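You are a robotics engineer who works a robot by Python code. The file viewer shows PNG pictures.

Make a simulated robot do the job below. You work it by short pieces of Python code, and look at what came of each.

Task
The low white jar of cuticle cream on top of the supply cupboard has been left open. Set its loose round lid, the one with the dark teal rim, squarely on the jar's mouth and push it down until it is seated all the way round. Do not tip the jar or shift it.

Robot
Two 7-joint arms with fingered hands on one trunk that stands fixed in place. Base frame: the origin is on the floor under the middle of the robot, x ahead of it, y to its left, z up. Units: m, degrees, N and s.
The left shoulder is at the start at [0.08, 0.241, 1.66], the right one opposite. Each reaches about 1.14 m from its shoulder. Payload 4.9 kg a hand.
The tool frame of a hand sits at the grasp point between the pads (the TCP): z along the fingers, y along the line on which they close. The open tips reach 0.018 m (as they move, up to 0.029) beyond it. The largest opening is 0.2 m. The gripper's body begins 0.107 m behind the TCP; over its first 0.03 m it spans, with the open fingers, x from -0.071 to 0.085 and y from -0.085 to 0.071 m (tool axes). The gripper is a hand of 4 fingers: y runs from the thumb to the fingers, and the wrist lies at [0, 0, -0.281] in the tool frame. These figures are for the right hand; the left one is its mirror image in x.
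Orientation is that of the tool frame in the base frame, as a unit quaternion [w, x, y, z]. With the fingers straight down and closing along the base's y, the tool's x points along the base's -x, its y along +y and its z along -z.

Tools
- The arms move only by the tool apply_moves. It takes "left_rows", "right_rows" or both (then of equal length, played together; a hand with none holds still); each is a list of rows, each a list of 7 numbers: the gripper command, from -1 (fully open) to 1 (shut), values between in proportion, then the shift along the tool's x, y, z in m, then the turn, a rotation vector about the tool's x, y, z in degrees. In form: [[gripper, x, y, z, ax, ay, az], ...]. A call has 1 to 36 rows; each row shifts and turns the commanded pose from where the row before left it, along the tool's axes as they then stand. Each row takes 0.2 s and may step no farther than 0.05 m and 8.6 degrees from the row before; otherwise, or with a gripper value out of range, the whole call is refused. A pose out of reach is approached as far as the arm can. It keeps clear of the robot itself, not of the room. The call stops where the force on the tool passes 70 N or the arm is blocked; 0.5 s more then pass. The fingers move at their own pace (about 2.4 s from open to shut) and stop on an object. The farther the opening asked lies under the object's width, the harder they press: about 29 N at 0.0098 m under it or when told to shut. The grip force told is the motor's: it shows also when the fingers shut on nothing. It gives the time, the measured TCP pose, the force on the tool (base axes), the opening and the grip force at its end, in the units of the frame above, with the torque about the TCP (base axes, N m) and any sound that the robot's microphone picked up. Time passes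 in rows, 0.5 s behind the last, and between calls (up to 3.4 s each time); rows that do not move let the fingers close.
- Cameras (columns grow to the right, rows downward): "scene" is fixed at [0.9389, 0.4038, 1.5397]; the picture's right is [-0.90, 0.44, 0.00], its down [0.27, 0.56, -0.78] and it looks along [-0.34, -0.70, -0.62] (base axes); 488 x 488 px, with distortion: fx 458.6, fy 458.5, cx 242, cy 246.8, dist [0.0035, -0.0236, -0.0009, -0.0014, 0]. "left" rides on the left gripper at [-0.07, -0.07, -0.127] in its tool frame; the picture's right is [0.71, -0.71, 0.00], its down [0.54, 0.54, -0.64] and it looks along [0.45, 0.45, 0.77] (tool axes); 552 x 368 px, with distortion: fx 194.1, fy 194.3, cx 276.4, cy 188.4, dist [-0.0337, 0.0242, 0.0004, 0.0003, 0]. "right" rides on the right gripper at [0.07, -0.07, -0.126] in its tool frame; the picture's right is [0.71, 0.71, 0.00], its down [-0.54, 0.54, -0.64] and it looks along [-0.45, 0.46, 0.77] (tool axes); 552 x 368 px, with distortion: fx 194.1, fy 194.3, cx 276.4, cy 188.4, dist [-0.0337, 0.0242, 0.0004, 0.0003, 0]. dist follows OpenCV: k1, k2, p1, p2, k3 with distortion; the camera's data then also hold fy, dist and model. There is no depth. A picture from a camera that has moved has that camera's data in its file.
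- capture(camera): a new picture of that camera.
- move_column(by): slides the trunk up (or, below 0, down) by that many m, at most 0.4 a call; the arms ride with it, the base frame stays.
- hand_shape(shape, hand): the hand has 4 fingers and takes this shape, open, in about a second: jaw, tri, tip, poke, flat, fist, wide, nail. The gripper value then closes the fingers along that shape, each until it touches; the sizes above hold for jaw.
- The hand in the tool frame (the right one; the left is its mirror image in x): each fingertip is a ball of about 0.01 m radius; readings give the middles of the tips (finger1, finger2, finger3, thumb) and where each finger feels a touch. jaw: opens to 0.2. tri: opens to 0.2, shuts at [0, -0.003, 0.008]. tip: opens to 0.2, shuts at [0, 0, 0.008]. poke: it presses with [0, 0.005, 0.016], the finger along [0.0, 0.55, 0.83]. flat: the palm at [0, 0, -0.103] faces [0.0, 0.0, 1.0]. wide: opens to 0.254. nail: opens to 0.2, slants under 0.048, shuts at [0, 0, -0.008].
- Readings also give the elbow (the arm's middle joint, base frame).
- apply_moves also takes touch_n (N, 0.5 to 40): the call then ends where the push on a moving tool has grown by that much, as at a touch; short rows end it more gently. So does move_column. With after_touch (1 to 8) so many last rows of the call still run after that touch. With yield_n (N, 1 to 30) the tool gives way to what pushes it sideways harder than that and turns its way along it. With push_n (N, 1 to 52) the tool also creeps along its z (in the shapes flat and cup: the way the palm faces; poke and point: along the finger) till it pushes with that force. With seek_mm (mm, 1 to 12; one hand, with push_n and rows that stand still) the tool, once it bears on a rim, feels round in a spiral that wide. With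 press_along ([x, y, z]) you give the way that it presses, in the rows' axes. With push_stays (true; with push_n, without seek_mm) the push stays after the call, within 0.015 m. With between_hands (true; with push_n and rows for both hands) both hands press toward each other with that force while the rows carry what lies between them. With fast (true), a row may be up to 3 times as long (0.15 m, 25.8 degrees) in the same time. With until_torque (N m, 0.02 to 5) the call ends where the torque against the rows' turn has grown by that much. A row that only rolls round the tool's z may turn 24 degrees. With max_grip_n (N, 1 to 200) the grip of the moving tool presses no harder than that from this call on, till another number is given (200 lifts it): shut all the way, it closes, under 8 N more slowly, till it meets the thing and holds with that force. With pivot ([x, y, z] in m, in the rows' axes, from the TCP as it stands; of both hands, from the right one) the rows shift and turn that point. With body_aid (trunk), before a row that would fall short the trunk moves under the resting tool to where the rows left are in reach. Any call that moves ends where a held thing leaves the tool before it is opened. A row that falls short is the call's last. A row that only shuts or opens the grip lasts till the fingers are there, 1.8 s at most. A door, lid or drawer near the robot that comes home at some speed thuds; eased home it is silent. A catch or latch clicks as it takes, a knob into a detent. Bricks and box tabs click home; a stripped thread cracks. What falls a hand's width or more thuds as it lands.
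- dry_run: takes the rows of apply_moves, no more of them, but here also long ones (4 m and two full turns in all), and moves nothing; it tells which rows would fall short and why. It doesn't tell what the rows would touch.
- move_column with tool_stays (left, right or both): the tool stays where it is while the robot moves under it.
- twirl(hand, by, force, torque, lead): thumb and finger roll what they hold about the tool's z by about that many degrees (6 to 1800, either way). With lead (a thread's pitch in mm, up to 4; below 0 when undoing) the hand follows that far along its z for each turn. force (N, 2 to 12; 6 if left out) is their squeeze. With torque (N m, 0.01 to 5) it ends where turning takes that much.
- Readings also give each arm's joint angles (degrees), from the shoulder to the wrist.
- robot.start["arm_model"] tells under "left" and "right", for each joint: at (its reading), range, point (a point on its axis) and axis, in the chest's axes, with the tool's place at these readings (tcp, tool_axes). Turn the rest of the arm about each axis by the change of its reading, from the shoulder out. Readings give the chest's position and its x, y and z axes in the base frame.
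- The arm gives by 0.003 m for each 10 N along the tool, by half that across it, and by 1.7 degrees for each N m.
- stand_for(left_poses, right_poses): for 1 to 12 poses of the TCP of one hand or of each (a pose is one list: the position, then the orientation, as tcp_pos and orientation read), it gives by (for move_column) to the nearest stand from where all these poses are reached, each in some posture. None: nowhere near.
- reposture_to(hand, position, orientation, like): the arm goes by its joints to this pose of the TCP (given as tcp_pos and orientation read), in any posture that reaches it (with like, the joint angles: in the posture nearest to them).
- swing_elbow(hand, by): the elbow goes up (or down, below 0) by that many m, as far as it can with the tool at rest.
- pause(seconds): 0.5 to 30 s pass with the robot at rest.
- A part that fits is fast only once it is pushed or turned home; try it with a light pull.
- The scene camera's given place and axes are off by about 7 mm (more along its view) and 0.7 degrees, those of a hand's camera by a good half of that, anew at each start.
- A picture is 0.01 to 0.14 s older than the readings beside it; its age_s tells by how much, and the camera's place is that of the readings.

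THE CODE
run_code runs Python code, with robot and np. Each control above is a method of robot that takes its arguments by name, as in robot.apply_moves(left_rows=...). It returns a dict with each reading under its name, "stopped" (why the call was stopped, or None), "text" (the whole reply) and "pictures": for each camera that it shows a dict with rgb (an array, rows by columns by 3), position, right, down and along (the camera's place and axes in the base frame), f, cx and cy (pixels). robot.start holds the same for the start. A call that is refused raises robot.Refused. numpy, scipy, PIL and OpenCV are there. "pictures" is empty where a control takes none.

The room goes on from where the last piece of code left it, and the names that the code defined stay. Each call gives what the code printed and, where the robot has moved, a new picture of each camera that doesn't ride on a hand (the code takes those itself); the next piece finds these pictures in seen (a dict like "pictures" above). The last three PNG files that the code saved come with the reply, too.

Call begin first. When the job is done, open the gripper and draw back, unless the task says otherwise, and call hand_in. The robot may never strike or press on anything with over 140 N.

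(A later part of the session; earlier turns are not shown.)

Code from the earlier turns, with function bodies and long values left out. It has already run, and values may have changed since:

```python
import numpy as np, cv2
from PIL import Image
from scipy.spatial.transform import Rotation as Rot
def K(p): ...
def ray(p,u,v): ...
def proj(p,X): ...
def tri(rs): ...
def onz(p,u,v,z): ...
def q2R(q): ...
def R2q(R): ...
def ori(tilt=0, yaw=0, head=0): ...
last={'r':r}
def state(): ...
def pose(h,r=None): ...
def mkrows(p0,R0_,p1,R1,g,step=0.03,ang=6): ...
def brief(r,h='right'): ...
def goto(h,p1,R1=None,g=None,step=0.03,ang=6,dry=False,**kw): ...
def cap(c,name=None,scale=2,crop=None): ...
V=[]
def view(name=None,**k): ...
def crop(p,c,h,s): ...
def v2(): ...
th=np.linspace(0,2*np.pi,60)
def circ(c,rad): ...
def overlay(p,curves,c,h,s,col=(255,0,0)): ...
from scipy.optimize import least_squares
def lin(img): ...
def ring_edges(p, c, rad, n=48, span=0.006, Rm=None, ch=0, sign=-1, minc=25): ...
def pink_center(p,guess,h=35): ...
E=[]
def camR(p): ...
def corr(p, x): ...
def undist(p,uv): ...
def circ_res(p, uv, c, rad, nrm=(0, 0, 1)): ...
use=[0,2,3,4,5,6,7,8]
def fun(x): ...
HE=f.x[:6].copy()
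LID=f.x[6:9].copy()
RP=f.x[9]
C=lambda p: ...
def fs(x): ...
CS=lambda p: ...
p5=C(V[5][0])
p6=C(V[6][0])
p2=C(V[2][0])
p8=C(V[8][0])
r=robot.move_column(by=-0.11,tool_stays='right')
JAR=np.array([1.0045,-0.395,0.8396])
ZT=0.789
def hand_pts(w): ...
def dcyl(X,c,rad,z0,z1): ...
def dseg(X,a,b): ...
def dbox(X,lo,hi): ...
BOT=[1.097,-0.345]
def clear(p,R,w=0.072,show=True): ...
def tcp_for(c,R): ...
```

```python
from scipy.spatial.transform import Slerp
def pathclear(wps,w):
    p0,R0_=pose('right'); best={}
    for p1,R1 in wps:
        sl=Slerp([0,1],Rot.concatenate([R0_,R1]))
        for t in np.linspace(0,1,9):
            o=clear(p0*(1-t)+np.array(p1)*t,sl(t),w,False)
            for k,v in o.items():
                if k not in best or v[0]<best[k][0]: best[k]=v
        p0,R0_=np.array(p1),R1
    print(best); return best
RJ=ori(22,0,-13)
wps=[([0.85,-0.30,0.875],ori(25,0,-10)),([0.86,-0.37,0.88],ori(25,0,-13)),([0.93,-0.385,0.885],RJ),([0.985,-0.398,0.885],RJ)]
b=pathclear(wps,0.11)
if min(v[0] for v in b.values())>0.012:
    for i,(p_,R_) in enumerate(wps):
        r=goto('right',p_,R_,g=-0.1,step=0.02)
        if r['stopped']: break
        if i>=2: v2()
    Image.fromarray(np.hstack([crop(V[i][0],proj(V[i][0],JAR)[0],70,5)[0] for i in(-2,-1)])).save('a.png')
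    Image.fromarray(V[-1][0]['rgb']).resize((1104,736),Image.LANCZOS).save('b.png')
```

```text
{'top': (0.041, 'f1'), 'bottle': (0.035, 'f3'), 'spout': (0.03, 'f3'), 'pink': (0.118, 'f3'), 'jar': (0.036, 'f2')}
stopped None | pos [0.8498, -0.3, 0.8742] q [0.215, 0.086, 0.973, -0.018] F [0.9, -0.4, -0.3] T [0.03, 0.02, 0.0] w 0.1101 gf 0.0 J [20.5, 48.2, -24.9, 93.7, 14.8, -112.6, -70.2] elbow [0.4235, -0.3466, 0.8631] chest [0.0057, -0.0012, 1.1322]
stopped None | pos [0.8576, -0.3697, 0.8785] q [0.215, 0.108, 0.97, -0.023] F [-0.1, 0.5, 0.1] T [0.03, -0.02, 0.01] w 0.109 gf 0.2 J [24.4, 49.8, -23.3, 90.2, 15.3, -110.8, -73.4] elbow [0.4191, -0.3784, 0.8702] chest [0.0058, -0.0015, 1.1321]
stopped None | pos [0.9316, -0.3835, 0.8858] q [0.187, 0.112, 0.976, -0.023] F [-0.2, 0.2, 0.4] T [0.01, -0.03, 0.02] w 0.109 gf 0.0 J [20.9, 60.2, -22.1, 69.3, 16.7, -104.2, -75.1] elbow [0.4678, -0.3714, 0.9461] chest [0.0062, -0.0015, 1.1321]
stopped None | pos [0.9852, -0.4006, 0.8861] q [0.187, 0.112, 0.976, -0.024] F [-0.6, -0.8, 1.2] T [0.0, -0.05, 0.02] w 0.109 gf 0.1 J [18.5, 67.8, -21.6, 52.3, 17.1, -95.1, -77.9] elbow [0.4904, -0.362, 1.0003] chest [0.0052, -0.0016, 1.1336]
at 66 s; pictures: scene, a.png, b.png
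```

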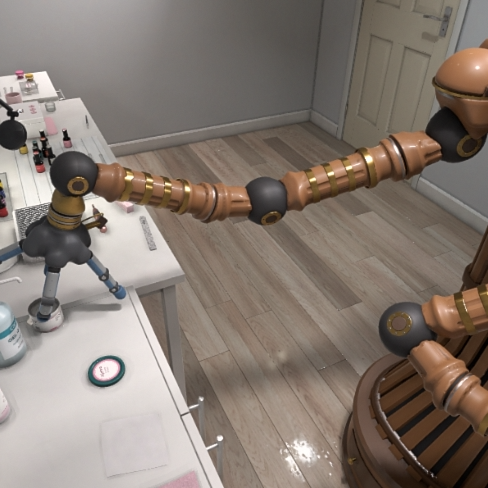

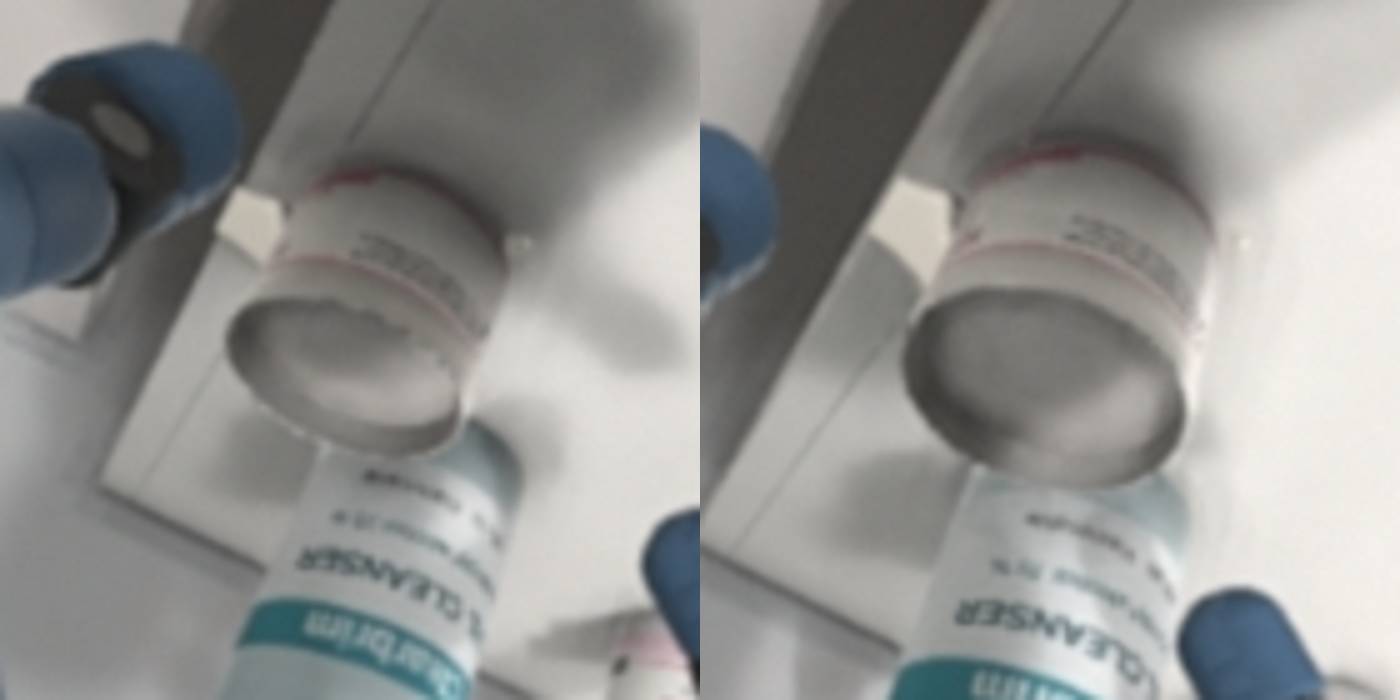

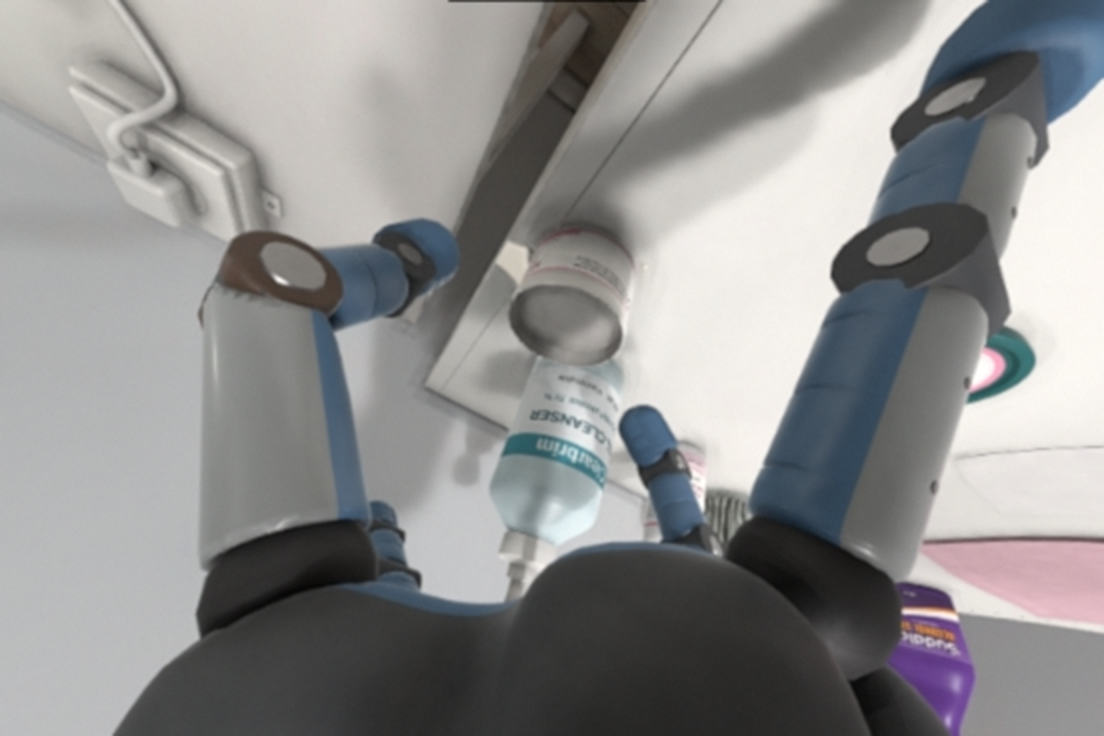

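```python
ims=[];JE={}
for i in (7,8,9,10):
    p=C(V[i][0])
    e=ring_edges(p,JAR,0.032,span=0.006,ch=1,sign=1,minc=12); JE[i]=e
    im,(x0,y0)=crop(p,proj(p,JAR)[0],44,8); im=np.ascontiguousarray(im)
    im=np.clip((im.astype(float)-50)*1.5,0,255).astype(np.uint8)
    for u,v in e: cv2.circle(im,(int((u-x0+.5)*8),int((v-y0+.5)*8)),2,(255,255,0),-1)
    for u,v in proj(p,circ(JAR,0.032)): cv2.circle(im,(int((u-x0+.5)*8),int((v-y0+.5)*8)),1,(255,0,0),-1)
    ims.append(im)
Image.fromarray(np.vstack([np.hstack(ims[:2]),np.hstack(ims[2:])])).save('a.png')
```

```text
code12:19: RuntimeWarning: invalid value encountered in divide
  out.append((w[:,None]*uv).sum(0)/w.sum())
Traceback (most recent call last):
  File "code19", line 8, in <module>
    for u,v in e: cv2.circle(im,(int((u-x0+.5)*8),int((v-y0+.5)*8)),2,(255,255,0),-1)
                                 ~~~^^^^^^^^^^^^^
ValueError: cannot convert float NaN to integer
at 66 s; pictures: none, as the robot has not moved
```

```python
ims=[];JE={};OFF={}
for i in (7,8,9,10):
    p=C(V[i][0])
    e=ring_edges(p,JAR,0.032,span=0.006,ch=1,sign=1,minc=12); e=e[np.isfinite(e).all(1)]; JE[i]=e
    im,(x0,y0)=crop(p,proj(p,JAR)[0],44,8); OFF[i]=(x0,y0)
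    im=np.ascontiguousarray(np.clip((im.astype(float)-50)*1.5,0,255).astype(np.uint8))
    for u,v in e: cv2.circle(im,(int((u-x0+.5)*8),int((v-y0+.5)*8)),2,(255,255,0),-1)
    for u,v in proj(p,circ(JAR,0.032)): cv2.circle(im,(int((u-x0+.5)*8),int((v-y0+.5)*8)),1,(255,0,0),-1)
    ims.append(im)
Image.fromarray(np.vstack([np.hstack(ims[:2]),np.hstack(ims[2:])])).save('a.png')
```

```text
at 66 s; pictures: a.png
```

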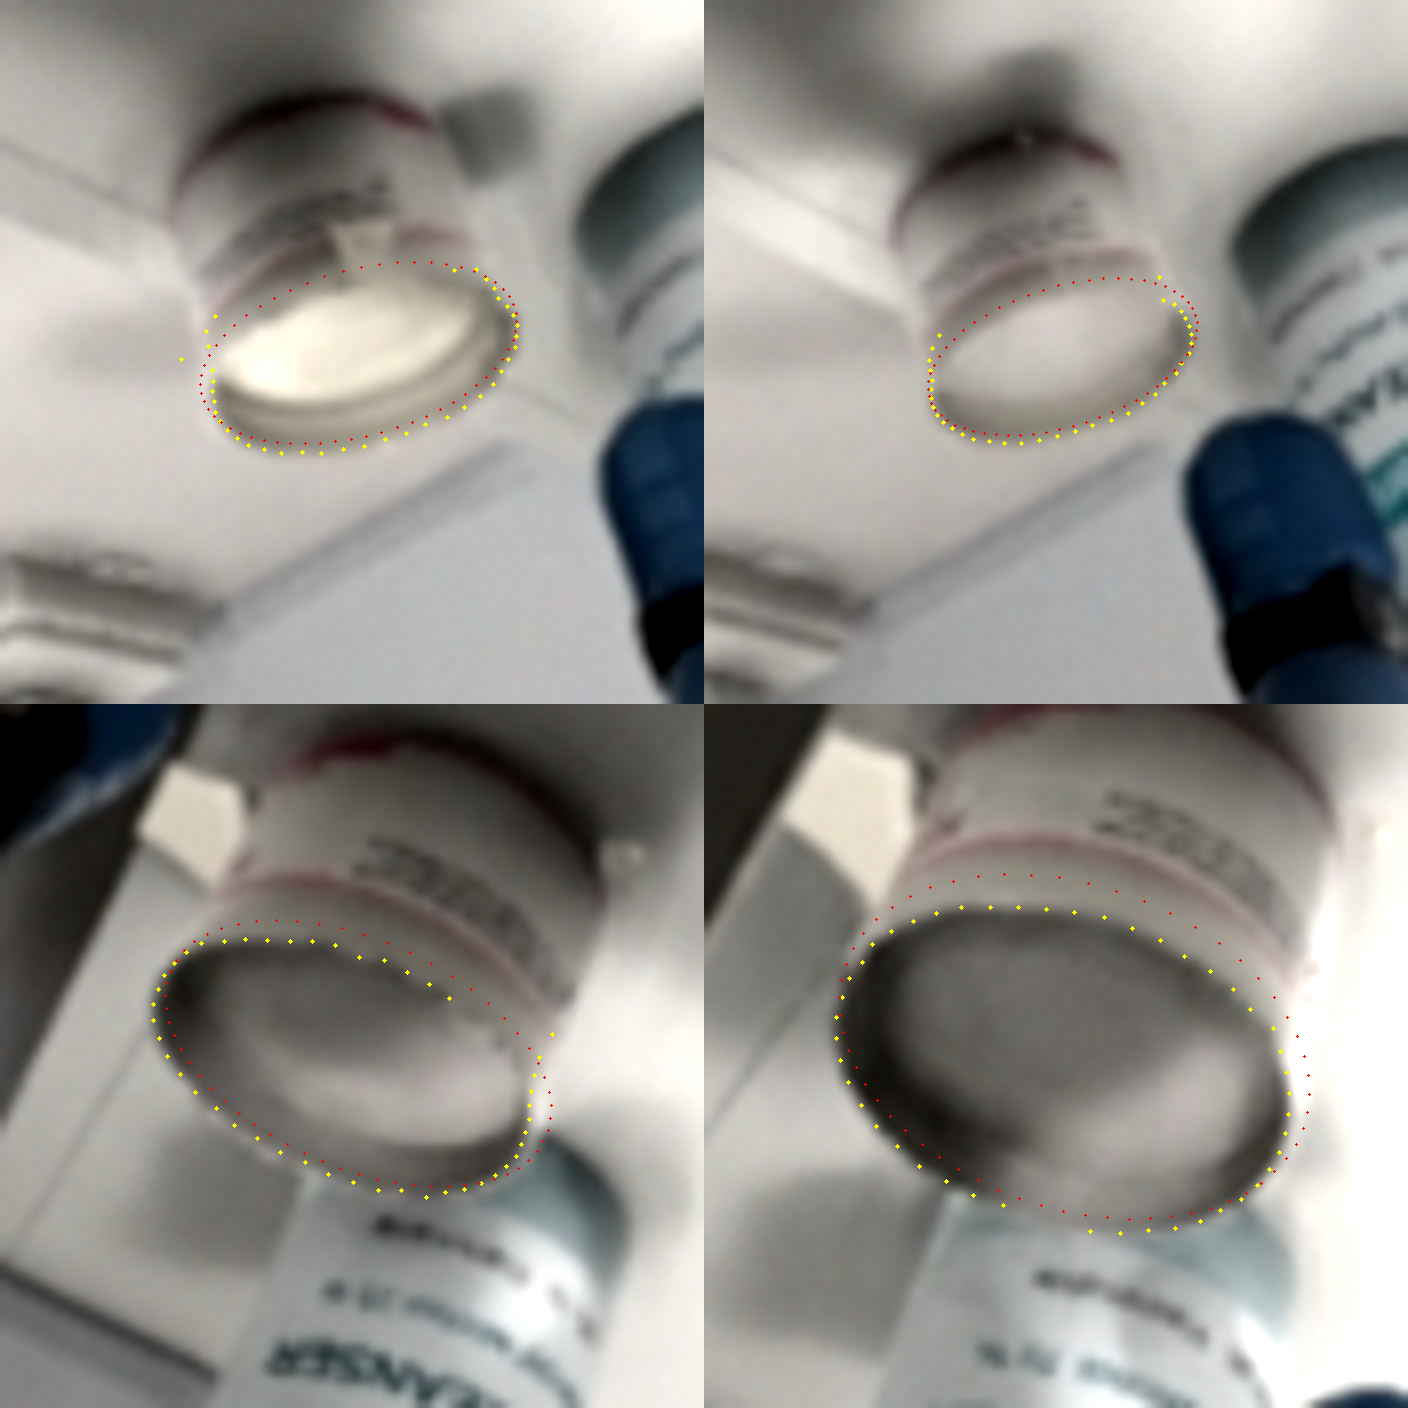

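```python
wps=[([0.975,-0.415,0.88],ori(24,35,-13)),([0.965,-0.42,0.885],ori(26,70,-13)),([0.975,-0.415,0.88],ori(24,35,-13)),([0.995,-0.398,0.872],RJ)]
b=pathclear(wps,0.11)
if min(v[0] for v in b.values())>0.012:
    for i,(p_,R_) in enumerate(wps):
        r=goto('right',p_,R_,g=-0.1,step=0.02)
        if r['stopped']: break
        if i!=2: v2()
    Image.fromarray(np.hstack([crop(V[i][0],proj(V[i][0],JAR)[0],60,4)[0] for i in(-3,-2,-1)])).save('a.png')
print(len(V))
```

```text
{'top': (0.028, 'f1'), 'bottle': (0.028, 'f2'), 'spout': (0.006, 'f2'), 'pink': (0.122, 'f2'), 'jar': (0.026, 'f2')}
11
at 66 s; pictures: none, as the robot has not moved
```

```python
wps=[([0.995,-0.398,0.872],RJ),([0.95,-0.41,0.88],ori(24,0,-13)),([0.94,-0.43,0.88],ori(25,45,-13)),([0.93,-0.42,0.885],ori(25,85,-13)),([0.92,-0.41,0.885],ori(25,40,-13)),([0.88,-0.38,0.88],ori(25,0,-13))]
b=pathclear(wps,0.11)
if min(v[0] for v in b.values())>0.012:
    for i,(p_,R_) in enumerate(wps):
        r=goto('right',p_,R_,g=-0.1,step=0.02)
        if r['stopped']: break
        if i in(0,2,3): v2()
    Image.fromarray(np.hstack([crop(V[i][0],proj(V[i][0],JAR)[0],60,4)[0] for i in(-3,-2,-1)])).save('a.png')
print(len(V))
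```

```text
{'top': (0.028, 'f1'), 'bottle': (0.034, 'f3'), 'spout': (0.03, 'f2'), 'pink': (0.122, 'f2'), 'jar': (0.025, 'f2')}
stopped None | pos [0.9954, -0.3968, 0.8729] q [0.191, 0.112, 0.975, -0.02] F [0.6, -1.0, 0.2] T [0.02, -0.01, -0.01] w 0.109 gf 0.0 J [17.6, 68.4, -21.4, 48.9, 17.2, -92.2, -78.0] elbow [0.4936, -0.3559, 1.0046] chest [0.0054, -0.0015, 1.1336]
stopped None | pos [0.9486, -0.4124, 0.8811] q [0.206, 0.108, 0.972, -0.023] F [-0.5, -0.1, -0.5] T [0.01, -0.02, 0.01] w 0.109 gf 0.0 J [22.1, 60.9, -21.7, 66.1, 16.8, -99.4, -77.8] elbow [0.4662, -0.3839, 0.9528] chest [0.0047, -0.0019, 1.1337]
stopped None | pos [0.9424, -0.4272, 0.8786] q [0.207, 0.474, 0.854, 0.057] F [0.7, -0.1, 0.0] T [-0.04, -0.03, 0.02] w 0.109 gf 0.0 J [18.2, 58.3, -11.4, 68.0, 8.3, -100.4, -38.4] elbow [0.4618, -0.3597, 0.9323] chest [0.005, -0.0016, 1.1336]
stopped None | pos [0.9284, -0.4207, 0.8848] q [0.177, 0.737, 0.639, 0.128] F [0.4, 0.7, 0.5] T [-0.02, 0.02, -0.02] w 0.109 gf 0.1 J [12.9, 56.0, -2.1, 72.6, 0.9, -103.0, -2.8] elbow [0.467, -0.3271, 0.9179] chest [0.0049, -0.0014, 1.1337]
stopped None | pos [0.9206, -0.4097, 0.8832] q [0.211, 0.433, 0.875, 0.05] F [0.4, -0.9, 0.0] T [0.01, 0.02, 0.0] w 0.109 gf 0.0 J [18.6, 55.6, -12.9, 74.9, 9.1, -104.0, -42.0] elbow [0.4541, -0.3566, 0.915] chest [0.0048, -0.0016, 1.1336]
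stopped None | pos [0.8801, -0.3802, 0.8822] q [0.213, 0.111, 0.97, -0.026] F [1.0, -0.1, 0.1] T [0.04, 0.05, 0.03] w 0.109 gf 0.1 J [24.1, 52.4, -23.2, 85.1, 15.5, -108.6, -73.8] elbow [0.4326, -0.3802, 0.8907] chest [0.0059, -0.0016, 1.1341]
14
at 78 s; pictures: scene, a.png
```

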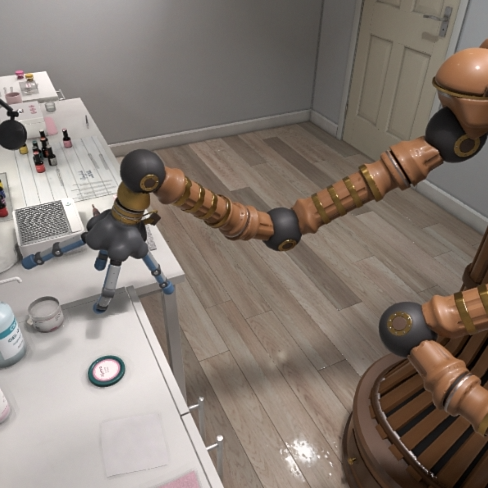

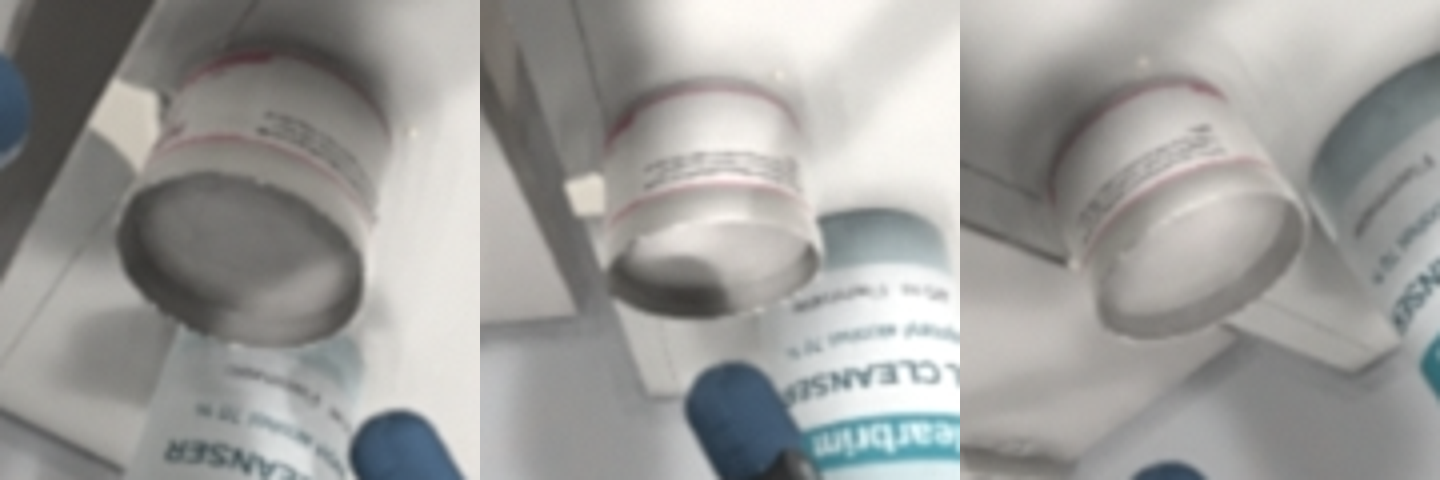

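```python
RL=ori(22,0,0)
wps=[([0.85,-0.35,0.872],ori(25,0,-10)),([0.85,-0.23,0.868],ori(24,0,0)),([0.90,-0.21,0.855],RL),([0.917,-0.21,0.835],RL)]
b=pathclear(wps,0.11)
if min(v[0] for v in b.values())>0.012:
    for i,(p_,R_) in enumerate(wps):
        r=goto('right',p_,R_,g=-0.1,step=0.02)
        if r['stopped']: break
        if i in(2,3): v2()
    Image.fromarray(V[-1][0]['rgb']).resize((1104,736),Image.LANCZOS).save('b.png')
    Image.fromarray(crop(V[-1][0],proj(V[-1][0],LID)[0],60,8)[0]).save('a.png')
print(len(V))
```

```text
{'top': (0.019, 'f1'), 'bottle': (0.068, 'f3'), 'spout': (0.034, 'f3'), 'pink': (0.04, 'f3'), 'jar': (0.093, 'f3')}
stopped None | pos [0.8505, -0.3507, 0.8736] q [0.216, 0.085, 0.973, -0.02] F [-0.6, 0.4, -0.5] T [0.0, 0.02, 0.01] w 0.109 gf 0.1 J [24.2, 48.3, -24.2, 92.6, 16.0, -111.2, -74.1] elbow [0.4184, -0.3728, 0.8638] chest [0.0057, -0.0014, 1.1341]
stopped None | pos [0.8495, -0.2295, 0.8662] q [0.208, 0.003, 0.978, -0.001] F [-0.4, -0.4, -0.2] T [0.0, -0.01, -0.01] w 0.1091 gf 0.2 J [17.2, 48.1, -26.7, 93.4, 18.4, -111.8, -73.2] elbow [0.4256, -0.3277, 0.8607] chest [0.0059, -0.0012, 1.134]
stopped None | pos [0.9007, -0.2094, 0.8547] q [0.187, -0.001, 0.982, 0.004] F [0.7, -0.5, 0.5] T [-0.01, 0.02, 0.01] w 0.1091 gf 0.0 J [13.4, 53.6, -26.1, 80.0, 19.5, -106.5, -73.6] elbow [0.4555, -0.3115, 0.8999] chest [0.0053, -0.0007, 1.1322]
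stopped None | pos [0.9163, -0.2103, 0.8346] q [0.191, -0.002, 0.982, -0.001] F [0.1, -0.8, 0.2] T [-0.03, 0.0, -0.01] w 0.1091 gf 0.0 J [13.0, 53.7, -26.7, 76.3, 18.6, -102.8, -74.4] elbow [0.4567, -0.3084, 0.8973] chest [0.005, -0.0008, 1.1322]
16
at 85 s; pictures: scene, b.png, a.png
```

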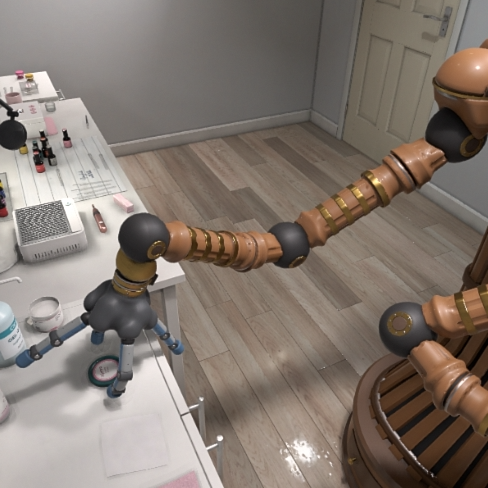

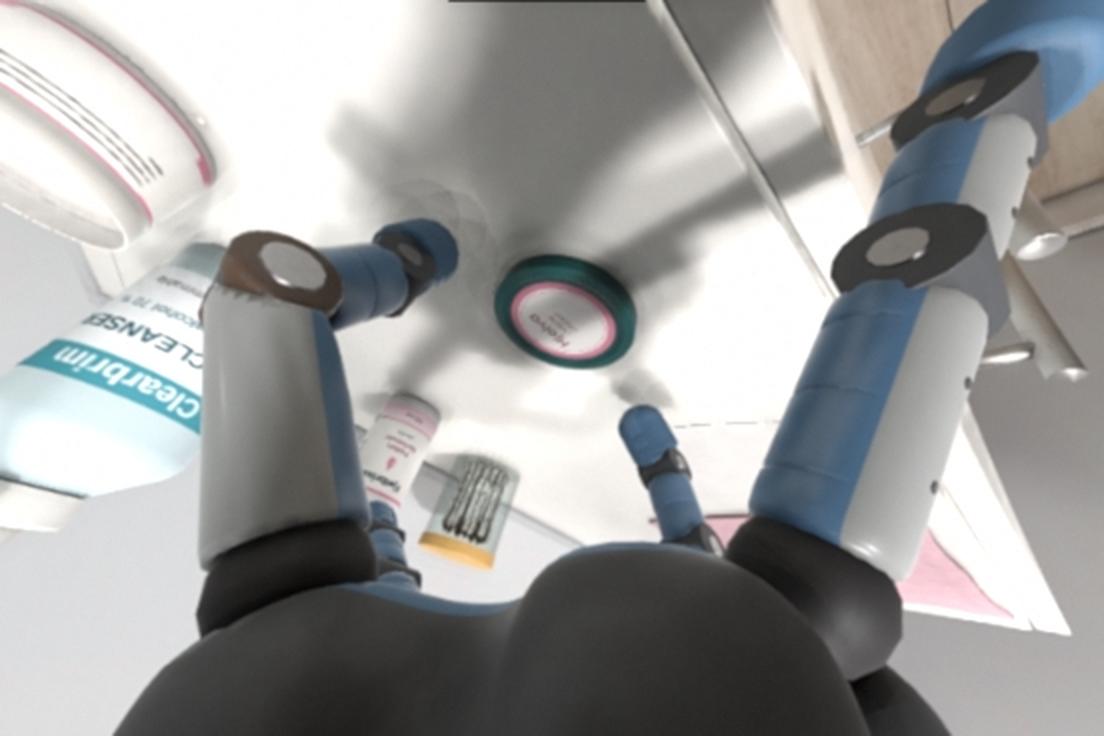

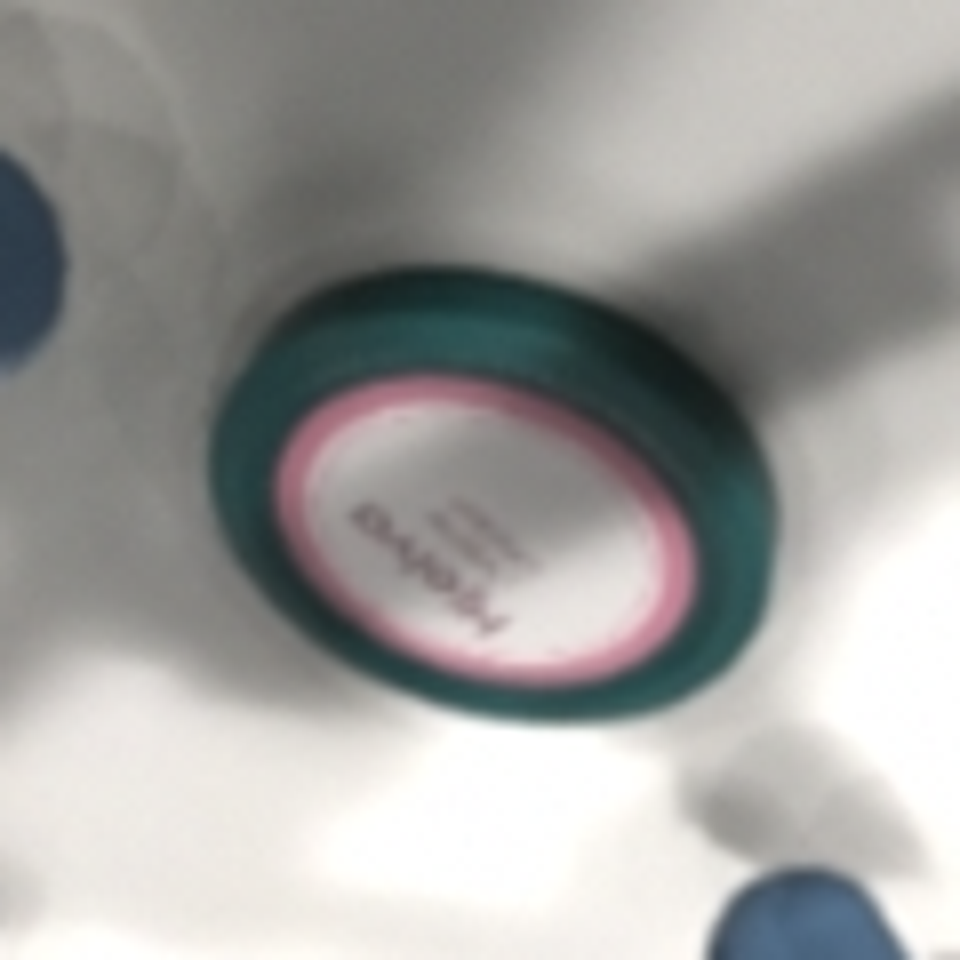

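```python
LE={i:E[i] for i in use}
for i in (14,15):
    LE[i]=ring_edges(C(V[i][0]),LID,RP,span=0.005)
JAR=np.array([1.0065,-0.397,0.841])
for i in (7,8,9,10,11,12,13):
    e=ring_edges(C(V[i][0]),JAR,0.0305,span=0.0045,ch=1,sign=1,minc=14); JE[i]=e[np.isfinite(e).all(1)]
def BA(extra=None):
    ids=sorted(set(LE)|set(JE))
    def fun(x):
        he=x[:6];res=[he[:3]/0.003,he[3:]/np.radians(0.35)]
        for k,i in enumerate(ids):
            d=x[14+6*k:20+6*k]; p=corr(corr(V[i][0],he),d)
            if i in LE: res.append(circ_res(p,LE[i],x[6:9],x[9])/0.6)
            if i in JE:
                rr=circ_res(p,JE[i],x[10:13],x[13])/0.8; res.append(rr/np.sqrt(1+0.3*np.abs(rr)**1.5))
            res+=[d[:3]/0.0004,d[3:]/np.radians(0.1)]
        if extra: res.append(extra(x))
        return np.concatenate(res)
    x0=np.r_[HE,LID,RP,JAR,0.0305,np.zeros(6*len(ids))]
    f=least_squares(fun,x0,x_scale=0.001,max_nfev=15)
    sd=np.sqrt(np.diag(np.linalg.inv(f.jac.T@f.jac)))
    print('he',(f.x[:3]*1000).round(1),np.degrees(f.x[3:6]).round(2),'sd',(sd[:3]*1000).round(1),np.degrees(sd[3:6]).round(2))
    print('lid',f.x[6:10].round(4),sd[6:10].round(4),'jar',f.x[10:14].round(4),sd[10:14].round(4),f.cost)
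    return f.x
x=BA(); HE=x[:6].copy();LID=x[6:9].copy();RP=x[9];JAR=x[10:13].copy();RJI=x[13]
p=C(V[15][0])
im=overlay(p,[circ(LID,RP),circ(LID,0.035),circ(LID-[0,0,0.011],0.035)],proj(p,LID)[0],50,9)
Image.fromarray(im).save('a.png')
Image.fromarray(np.vstack([np.hstack([overlay(C(V[i][0]),[circ(JAR,RJI),circ([JAR[0],JAR[1],0.79],0.032)],proj(C(V[i][0]),JAR-[0,0,.02])[0],50,5) for i in ii]) for ii in((7,9,10),(11,12,13))])).save('b.png')
# fingertips as the camera should see them
p_,R_=V[15][1]; ft=p_+R_.apply(last['r']['right_fingertips'])
print(proj(p,ft),proj(V[15][0],ft))
im=np.ascontiguousarray(np.array(Image.fromarray(p['rgb']).crop((160,90,360,290)).resize((1000,1000),Image.BICUBIC)))
for pp,col in((p,(255,0,0)),(V[15][0],(0,255,0))):
    for X in ft[1:]:
        d=X-pp['position'];d/=np.linalg.norm(d);a=np.cross(d,[0,0,1]);a/=np.linalg.norm(a);b=np.cross(d,a)
        for u,v in proj(pp,X+0.01*(np.cos(th)[:,None]*a+np.sin(th)[:,None]*b)): cv2.circle(im,(int((u-160+.5)*5),int((v-90+.5)*5)),1,col,-1)
Image.fromarray(im).save('c.png')
```

```text
he [ 0.3 -4.2 -6.9] [-0.    0.26 -0.27] sd [0.5 1.6 1.7] [0.11 0.12 0.12]
lid [ 0.9217 -0.2104  0.8025  0.0261] [0.0009 0.0004 0.0023 0.0001] jar [ 1.0047 -0.3955  0.8438  0.031 ] [0.0011 0.0004 0.0022 0.0001] 75.24830484025458
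[[502.09924391  30.37886793]
 [319.41859427 214.85127547]
 [185.29074983 261.93164561]
 [213.31182484 130.09598587]] [[ 5.30889823e+02 -5.13239841e-01]
 [ 3.22320740e+02  2.11491854e+02]
 [ 1.84099005e+02  2.60858072e+02]
 [ 2.11334610e+02  1.21726327e+02]]
at 85 s; pictures: a.png, b.png, c.png
```

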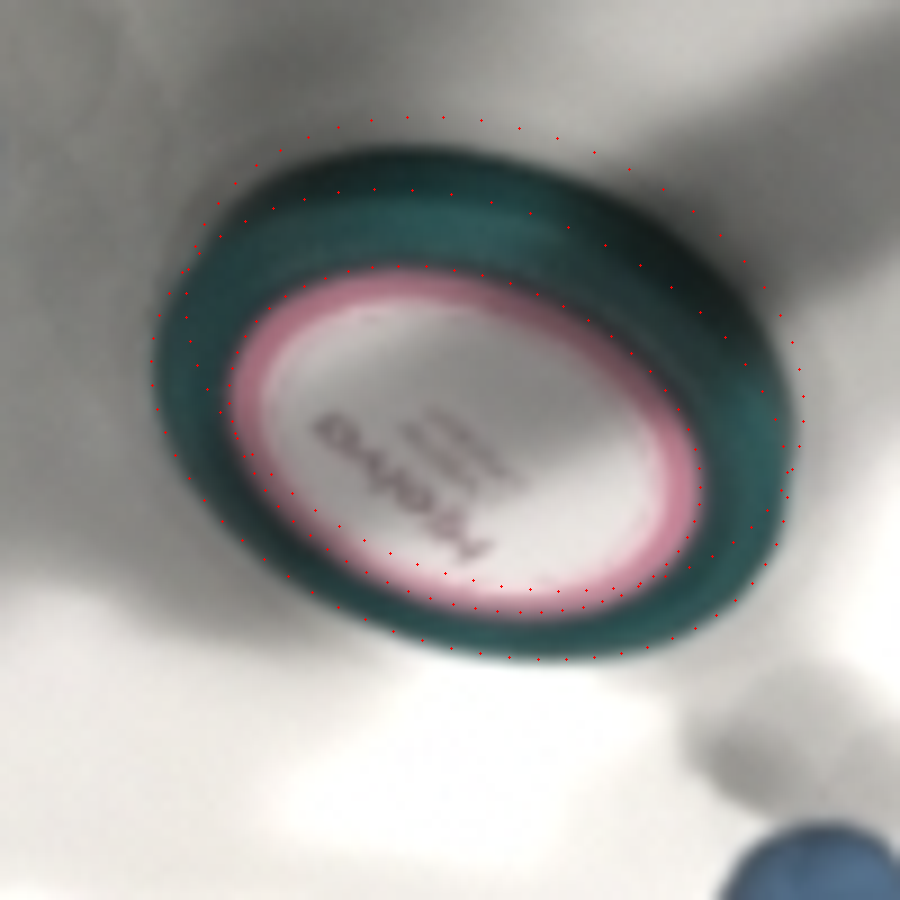

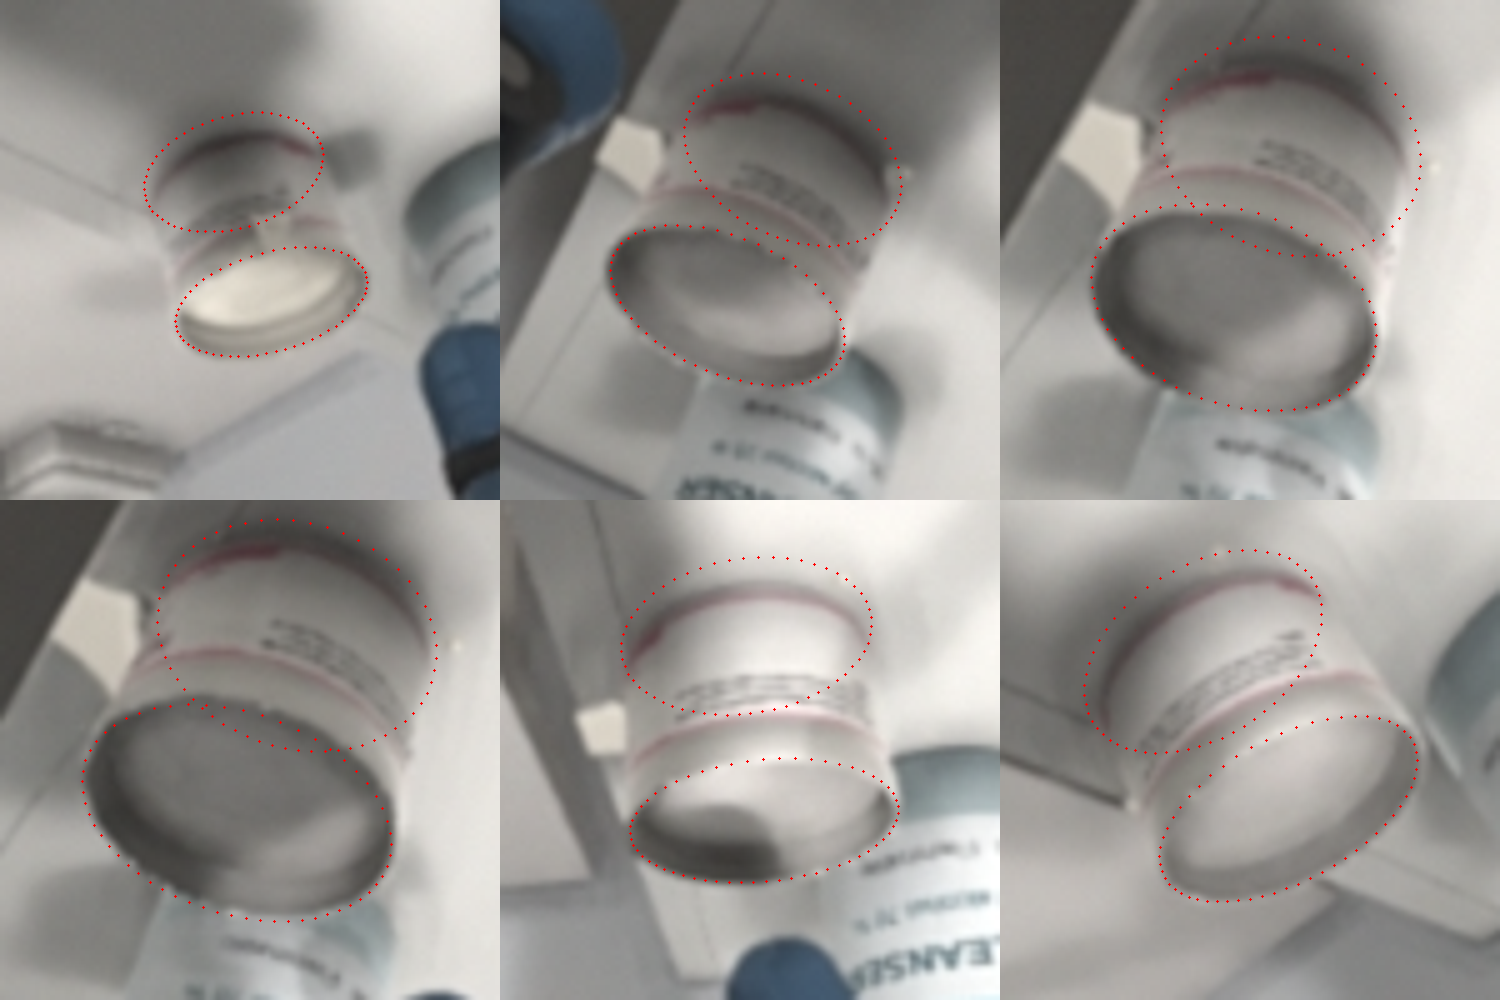

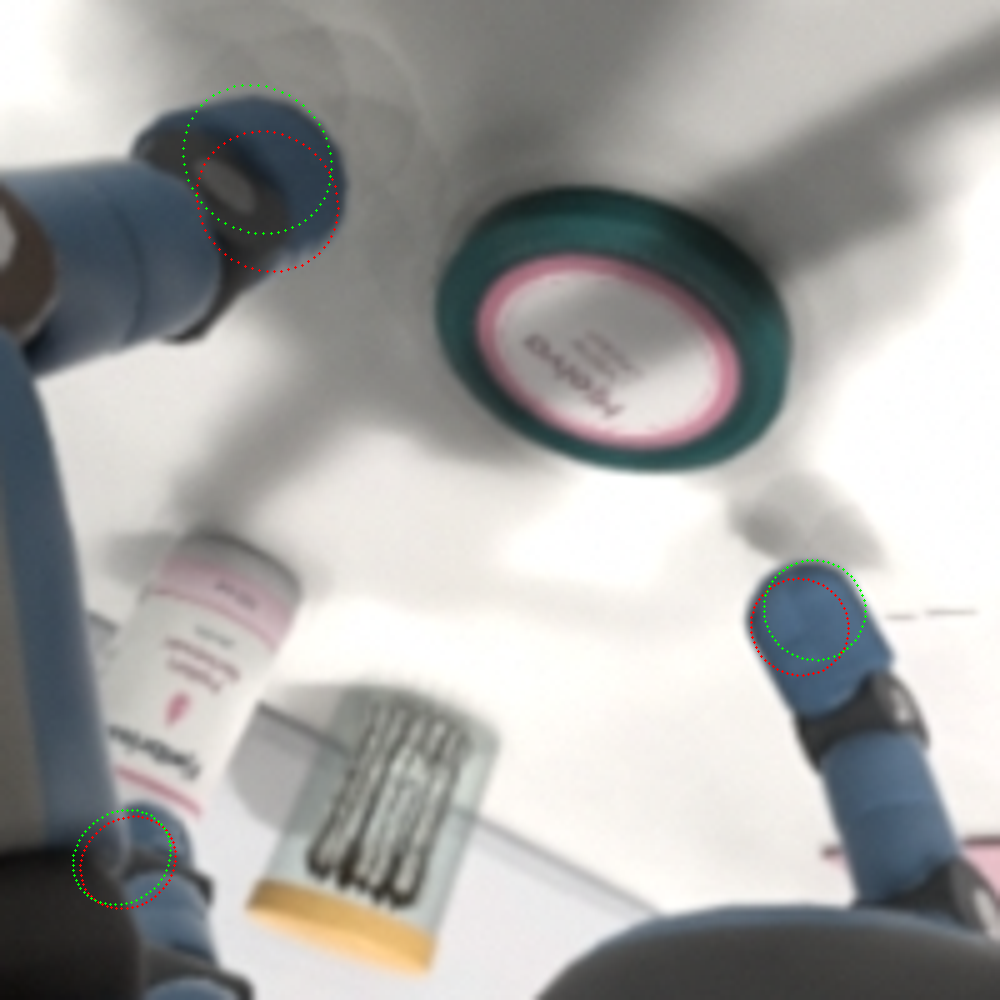

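```python
ZT=0.795
P=tcp_for([LID[0]+0.0005,LID[1],0.818],RL); print(P); clear(tcp_for([LID[0],LID[1],0.805],RL),RL,0.09)
r=goto('right',P,RL,g=0.1,step=0.01)
r=robot.pause(seconds=1.0); last['r']=r; brief(r)
def tips(r=None):
    r=r or last['r']; p_,R_=pose('right',r); return (p_+R_.apply(r['right_fingertips'])).round(4)
print(tips())
v2()
p_,R_=pose('right')
r=goto('right',p_-[0,0,0.022],R_,step=0.001,touch_n=2.5)
print(tips()); print(r['text'])
view('b.png');
```

```text
[ 0.91918321 -0.21044618  0.82541747]
{'top': (0.0, 'f2'), 'bottle': (0.093, 'f3'), 'spout': (0.129, 'f3'), 'pink': (0.039, 'f3'), 'jar': (0.102, 'th')}
stopped None | pos [0.9192, -0.2089, 0.8265] q [0.191, -0.001, 0.982, -0.001] F [-0.2, 0.2, 0.2] T [0.02, 0.04, 0.01] w 0.0944 gf 9.4 J [13.0, 53.4, -26.8, 75.7, 18.5, -101.8, -74.5] elbow [0.4556, -0.3066, 0.8952] chest [0.0051, -0.0008, 1.1323]
stopped None | pos [0.9195, -0.2089, 0.8262] q [0.191, -0.001, 0.982, -0.001] F [-0.5, 0.2, 0.8] T [0.03, 0.02, 0.0] w 0.0894 gf 0.1 J [12.9, 53.4, -26.8, 75.6, 18.5, -101.7, -74.5] elbow [0.4556, -0.3066, 0.8952] chest [0.0051, -0.0008, 1.1322]
    right_mean force: [0.13, -0.03, 0.06]
[[ 0.783  -0.2103  0.7831]
 [ 0.9215 -0.1539  0.8186]
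 [ 1.0506 -0.2086  0.8931]
 [ 0.922  -0.2645  0.8187]]
stopped stopped in row 10 (right hand): the force on the tool changed by as much as was asked; the commanded pose now lies on the row's line, as far along as the tool got | pos [0.9196, -0.21, 0.8203] q [0.192, -0.002, 0.981, 0.0] F [-0.1, -0.1, -0.2] T [0.03, -0.01, 0.0] w 0.0888 gf 0.1 J [12.9, 53.1, -26.9, 75.4, 18.4, -101.2, -74.5] elbow [0.4538, -0.3071, 0.8913] chest [0.0049, -0.0008, 1.1322]
    right_touch: [-, [0.0058, 0.0542, 0.0194], -, -]
[[ 0.7832 -0.2117  0.7769]
 [ 0.923  -0.1559  0.813 ]
 [ 1.0505 -0.2095  0.8875]
 [ 0.9234 -0.2637  0.8131]]
time_s: 90.4
left_tcp_pos: [0.4498, 0.4198, 0.63]
left_orientation: [0.216, 0.001, 0.976, 0.0]
left_contact_force: [0.8, -0.5, -0.7]
left_wrist_torque: [0.03, -0.01, -0.01]
left_gripper_width: 0.2
left_finger_force: 0.2
left_shape: jaw
left_fingertips: [[-0.1098, -0.0005, 0.008], [0.0004, 0.1097, 0.0075], [0.1102, -0.0004, 0.0074], [0.0009, -0.1097, 0.0078]]
left_joint angles: [-44.3, 58.5, 121.4, 137.0, -21.8, -98.4, -7.2]
left_elbow: [0.3684, 0.009, 0.8819]
right_tcp_pos: [0.9196, -0.21, 0.8203]
right_orientation: [0.192, -0.002, 0.981, 0.0]
right_contact_force: [-0.1, -0.1, -0.2]
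right_wrist_torque: [0.03, -0.01, 0.0]
right_gripper_width: 0.0888
right_finger_force: 0.1
right_shape: tip
right_fingertips: [[0.1427, -0.0011, -0.0112], [-0.0006, 0.0541, 0.0081], [-0.1466, -0.0001, -0.0129], [-0.0006, -0.0537, 0.0081]]
right_touch: [-, [0.0058, 0.0542, 0.0194], -, -]
right_joint angles: [12.9, 53.1, -26.9, 75.4, 18.4, -101.2, -74.5]
right_elbow: [0.4538, -0.3071, 0.8913]
right joints allow a turn about the tool's z of: [270.0, -120.0]
trunk travel left (down, up): [-0.151, 0.689]
chest position: [0.0049, -0.0008, 1.1322]
chest axes: [[1.0, 0.0, -0.0046], [0.0, 1.0, 0.0004], [0.0046, -0.0004, 1.0]]
stopped in row 10 (right hand): the force on the tool changed by as much as was asked; the commanded pose now lies on the row's line, as far along as the tool got
at 90 s; pictures: scene, b.png
```

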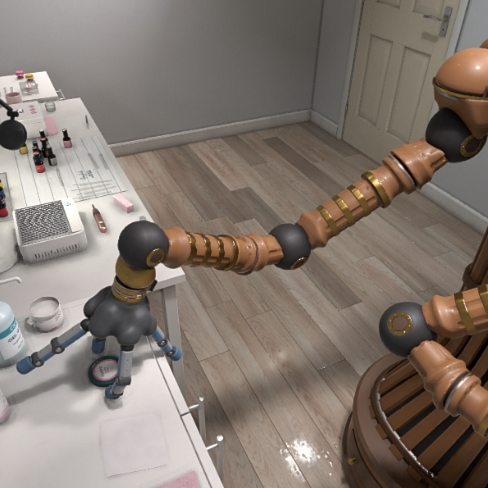

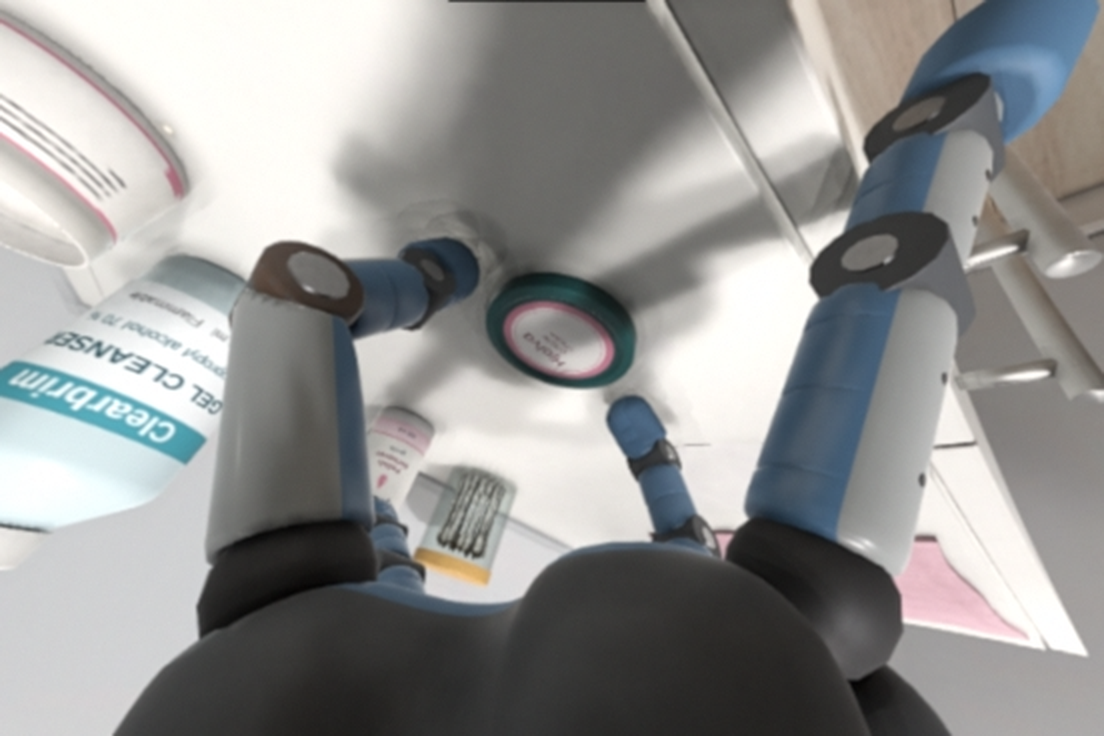

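```python
print(len(V))
for i in (16,17): LE[i]=ring_edges(C(V[i][0]),LID,RP,span=0.005)
def BA(extra=None):
    ids=sorted(set(LE)|set(JE))
    def fun(x):
        he=x[:6];res=[he[:3]/np.array([0.003,0.003,0.007]),he[3:]/np.radians(0.35)]
        for k,i in enumerate(ids):
            d=x[14+6*k:20+6*k]; p=corr(corr(V[i][0],he),d)
            if i in LE: res.append(circ_res(p,LE[i],x[6:9],x[9])/0.6)
            if i in JE:
                rr=circ_res(p,JE[i],x[10:13],x[13])/0.8; res.append(rr/np.sqrt(1+0.3*np.abs(rr)**1.5))
            res+=[d[:3]/0.0004,d[3:]/np.radians(0.1)]
        if extra: res.append(extra(x))
        return np.concatenate(res)
    x0=np.r_[HE,LID,RP,JAR,0.0305,np.zeros(6*len(ids))]
    f=least_squares(fun,x0,x_scale=0.001,max_nfev=12)
    sd=np.sqrt(np.diag(np.linalg.inv(f.jac.T@f.jac)))
    print('he',(f.x[:3]*1000).round(1),np.degrees(f.x[3:6]).round(2),'sd',(sd[:3]*1000).round(1),np.degrees(sd[3:6]).round(2))
    print('lid',f.x[6:10].round(4),sd[6:10].round(4),'jar',f.x[10:14].round(4),sd[10:14].round(4),f.cost)
    return f.x
x=BA(lambda x:np.array([(x[8]-0.8072)/0.001])); HE=x[:6].copy();LID=x[6:9].copy();RP=x[9];JAR=x[10:13].copy();RJI=x[13]
ZT=0.800
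p=C(V[-1][0]); ft=tips()
def ball(pp,X,rad):
    d=X-pp['position'];d/=np.linalg.norm(d);a=np.cross(d,[0,0,1]);a/=np.linalg.norm(a);b=np.cross(d,a)
    return X+rad*(np.cos(th)[:,None]*a+np.sin(th)[:,None]*b)
Image.fromarray(overlay(p,[circ(LID,RP),circ(LID,0.035),circ([LID[0],LID[1],ZT],0.035),ball(p,ft[1],0.012),ball(p,ft[3],0.012)],(268,175),80,7)).save('a.png')
print(ft[1]/2+ft[3]/2)
```

```text
18
he [  0.7  -0.6 -10.4] [ 0.06  0.15 -0.24] sd [0.5 0.8 0.9] [0.1  0.11 0.12]
lid [ 0.9206 -0.2106  0.8073  0.0261] [0.0005 0.0003 0.0009 0.0001] jar [ 1.0023 -0.3952  0.8489  0.0309] [0.0008 0.0004 0.0011 0.0001] 79.7292068875662
[ 0.9232  -0.2098   0.81305]
at 90 s; pictures: a.png
```

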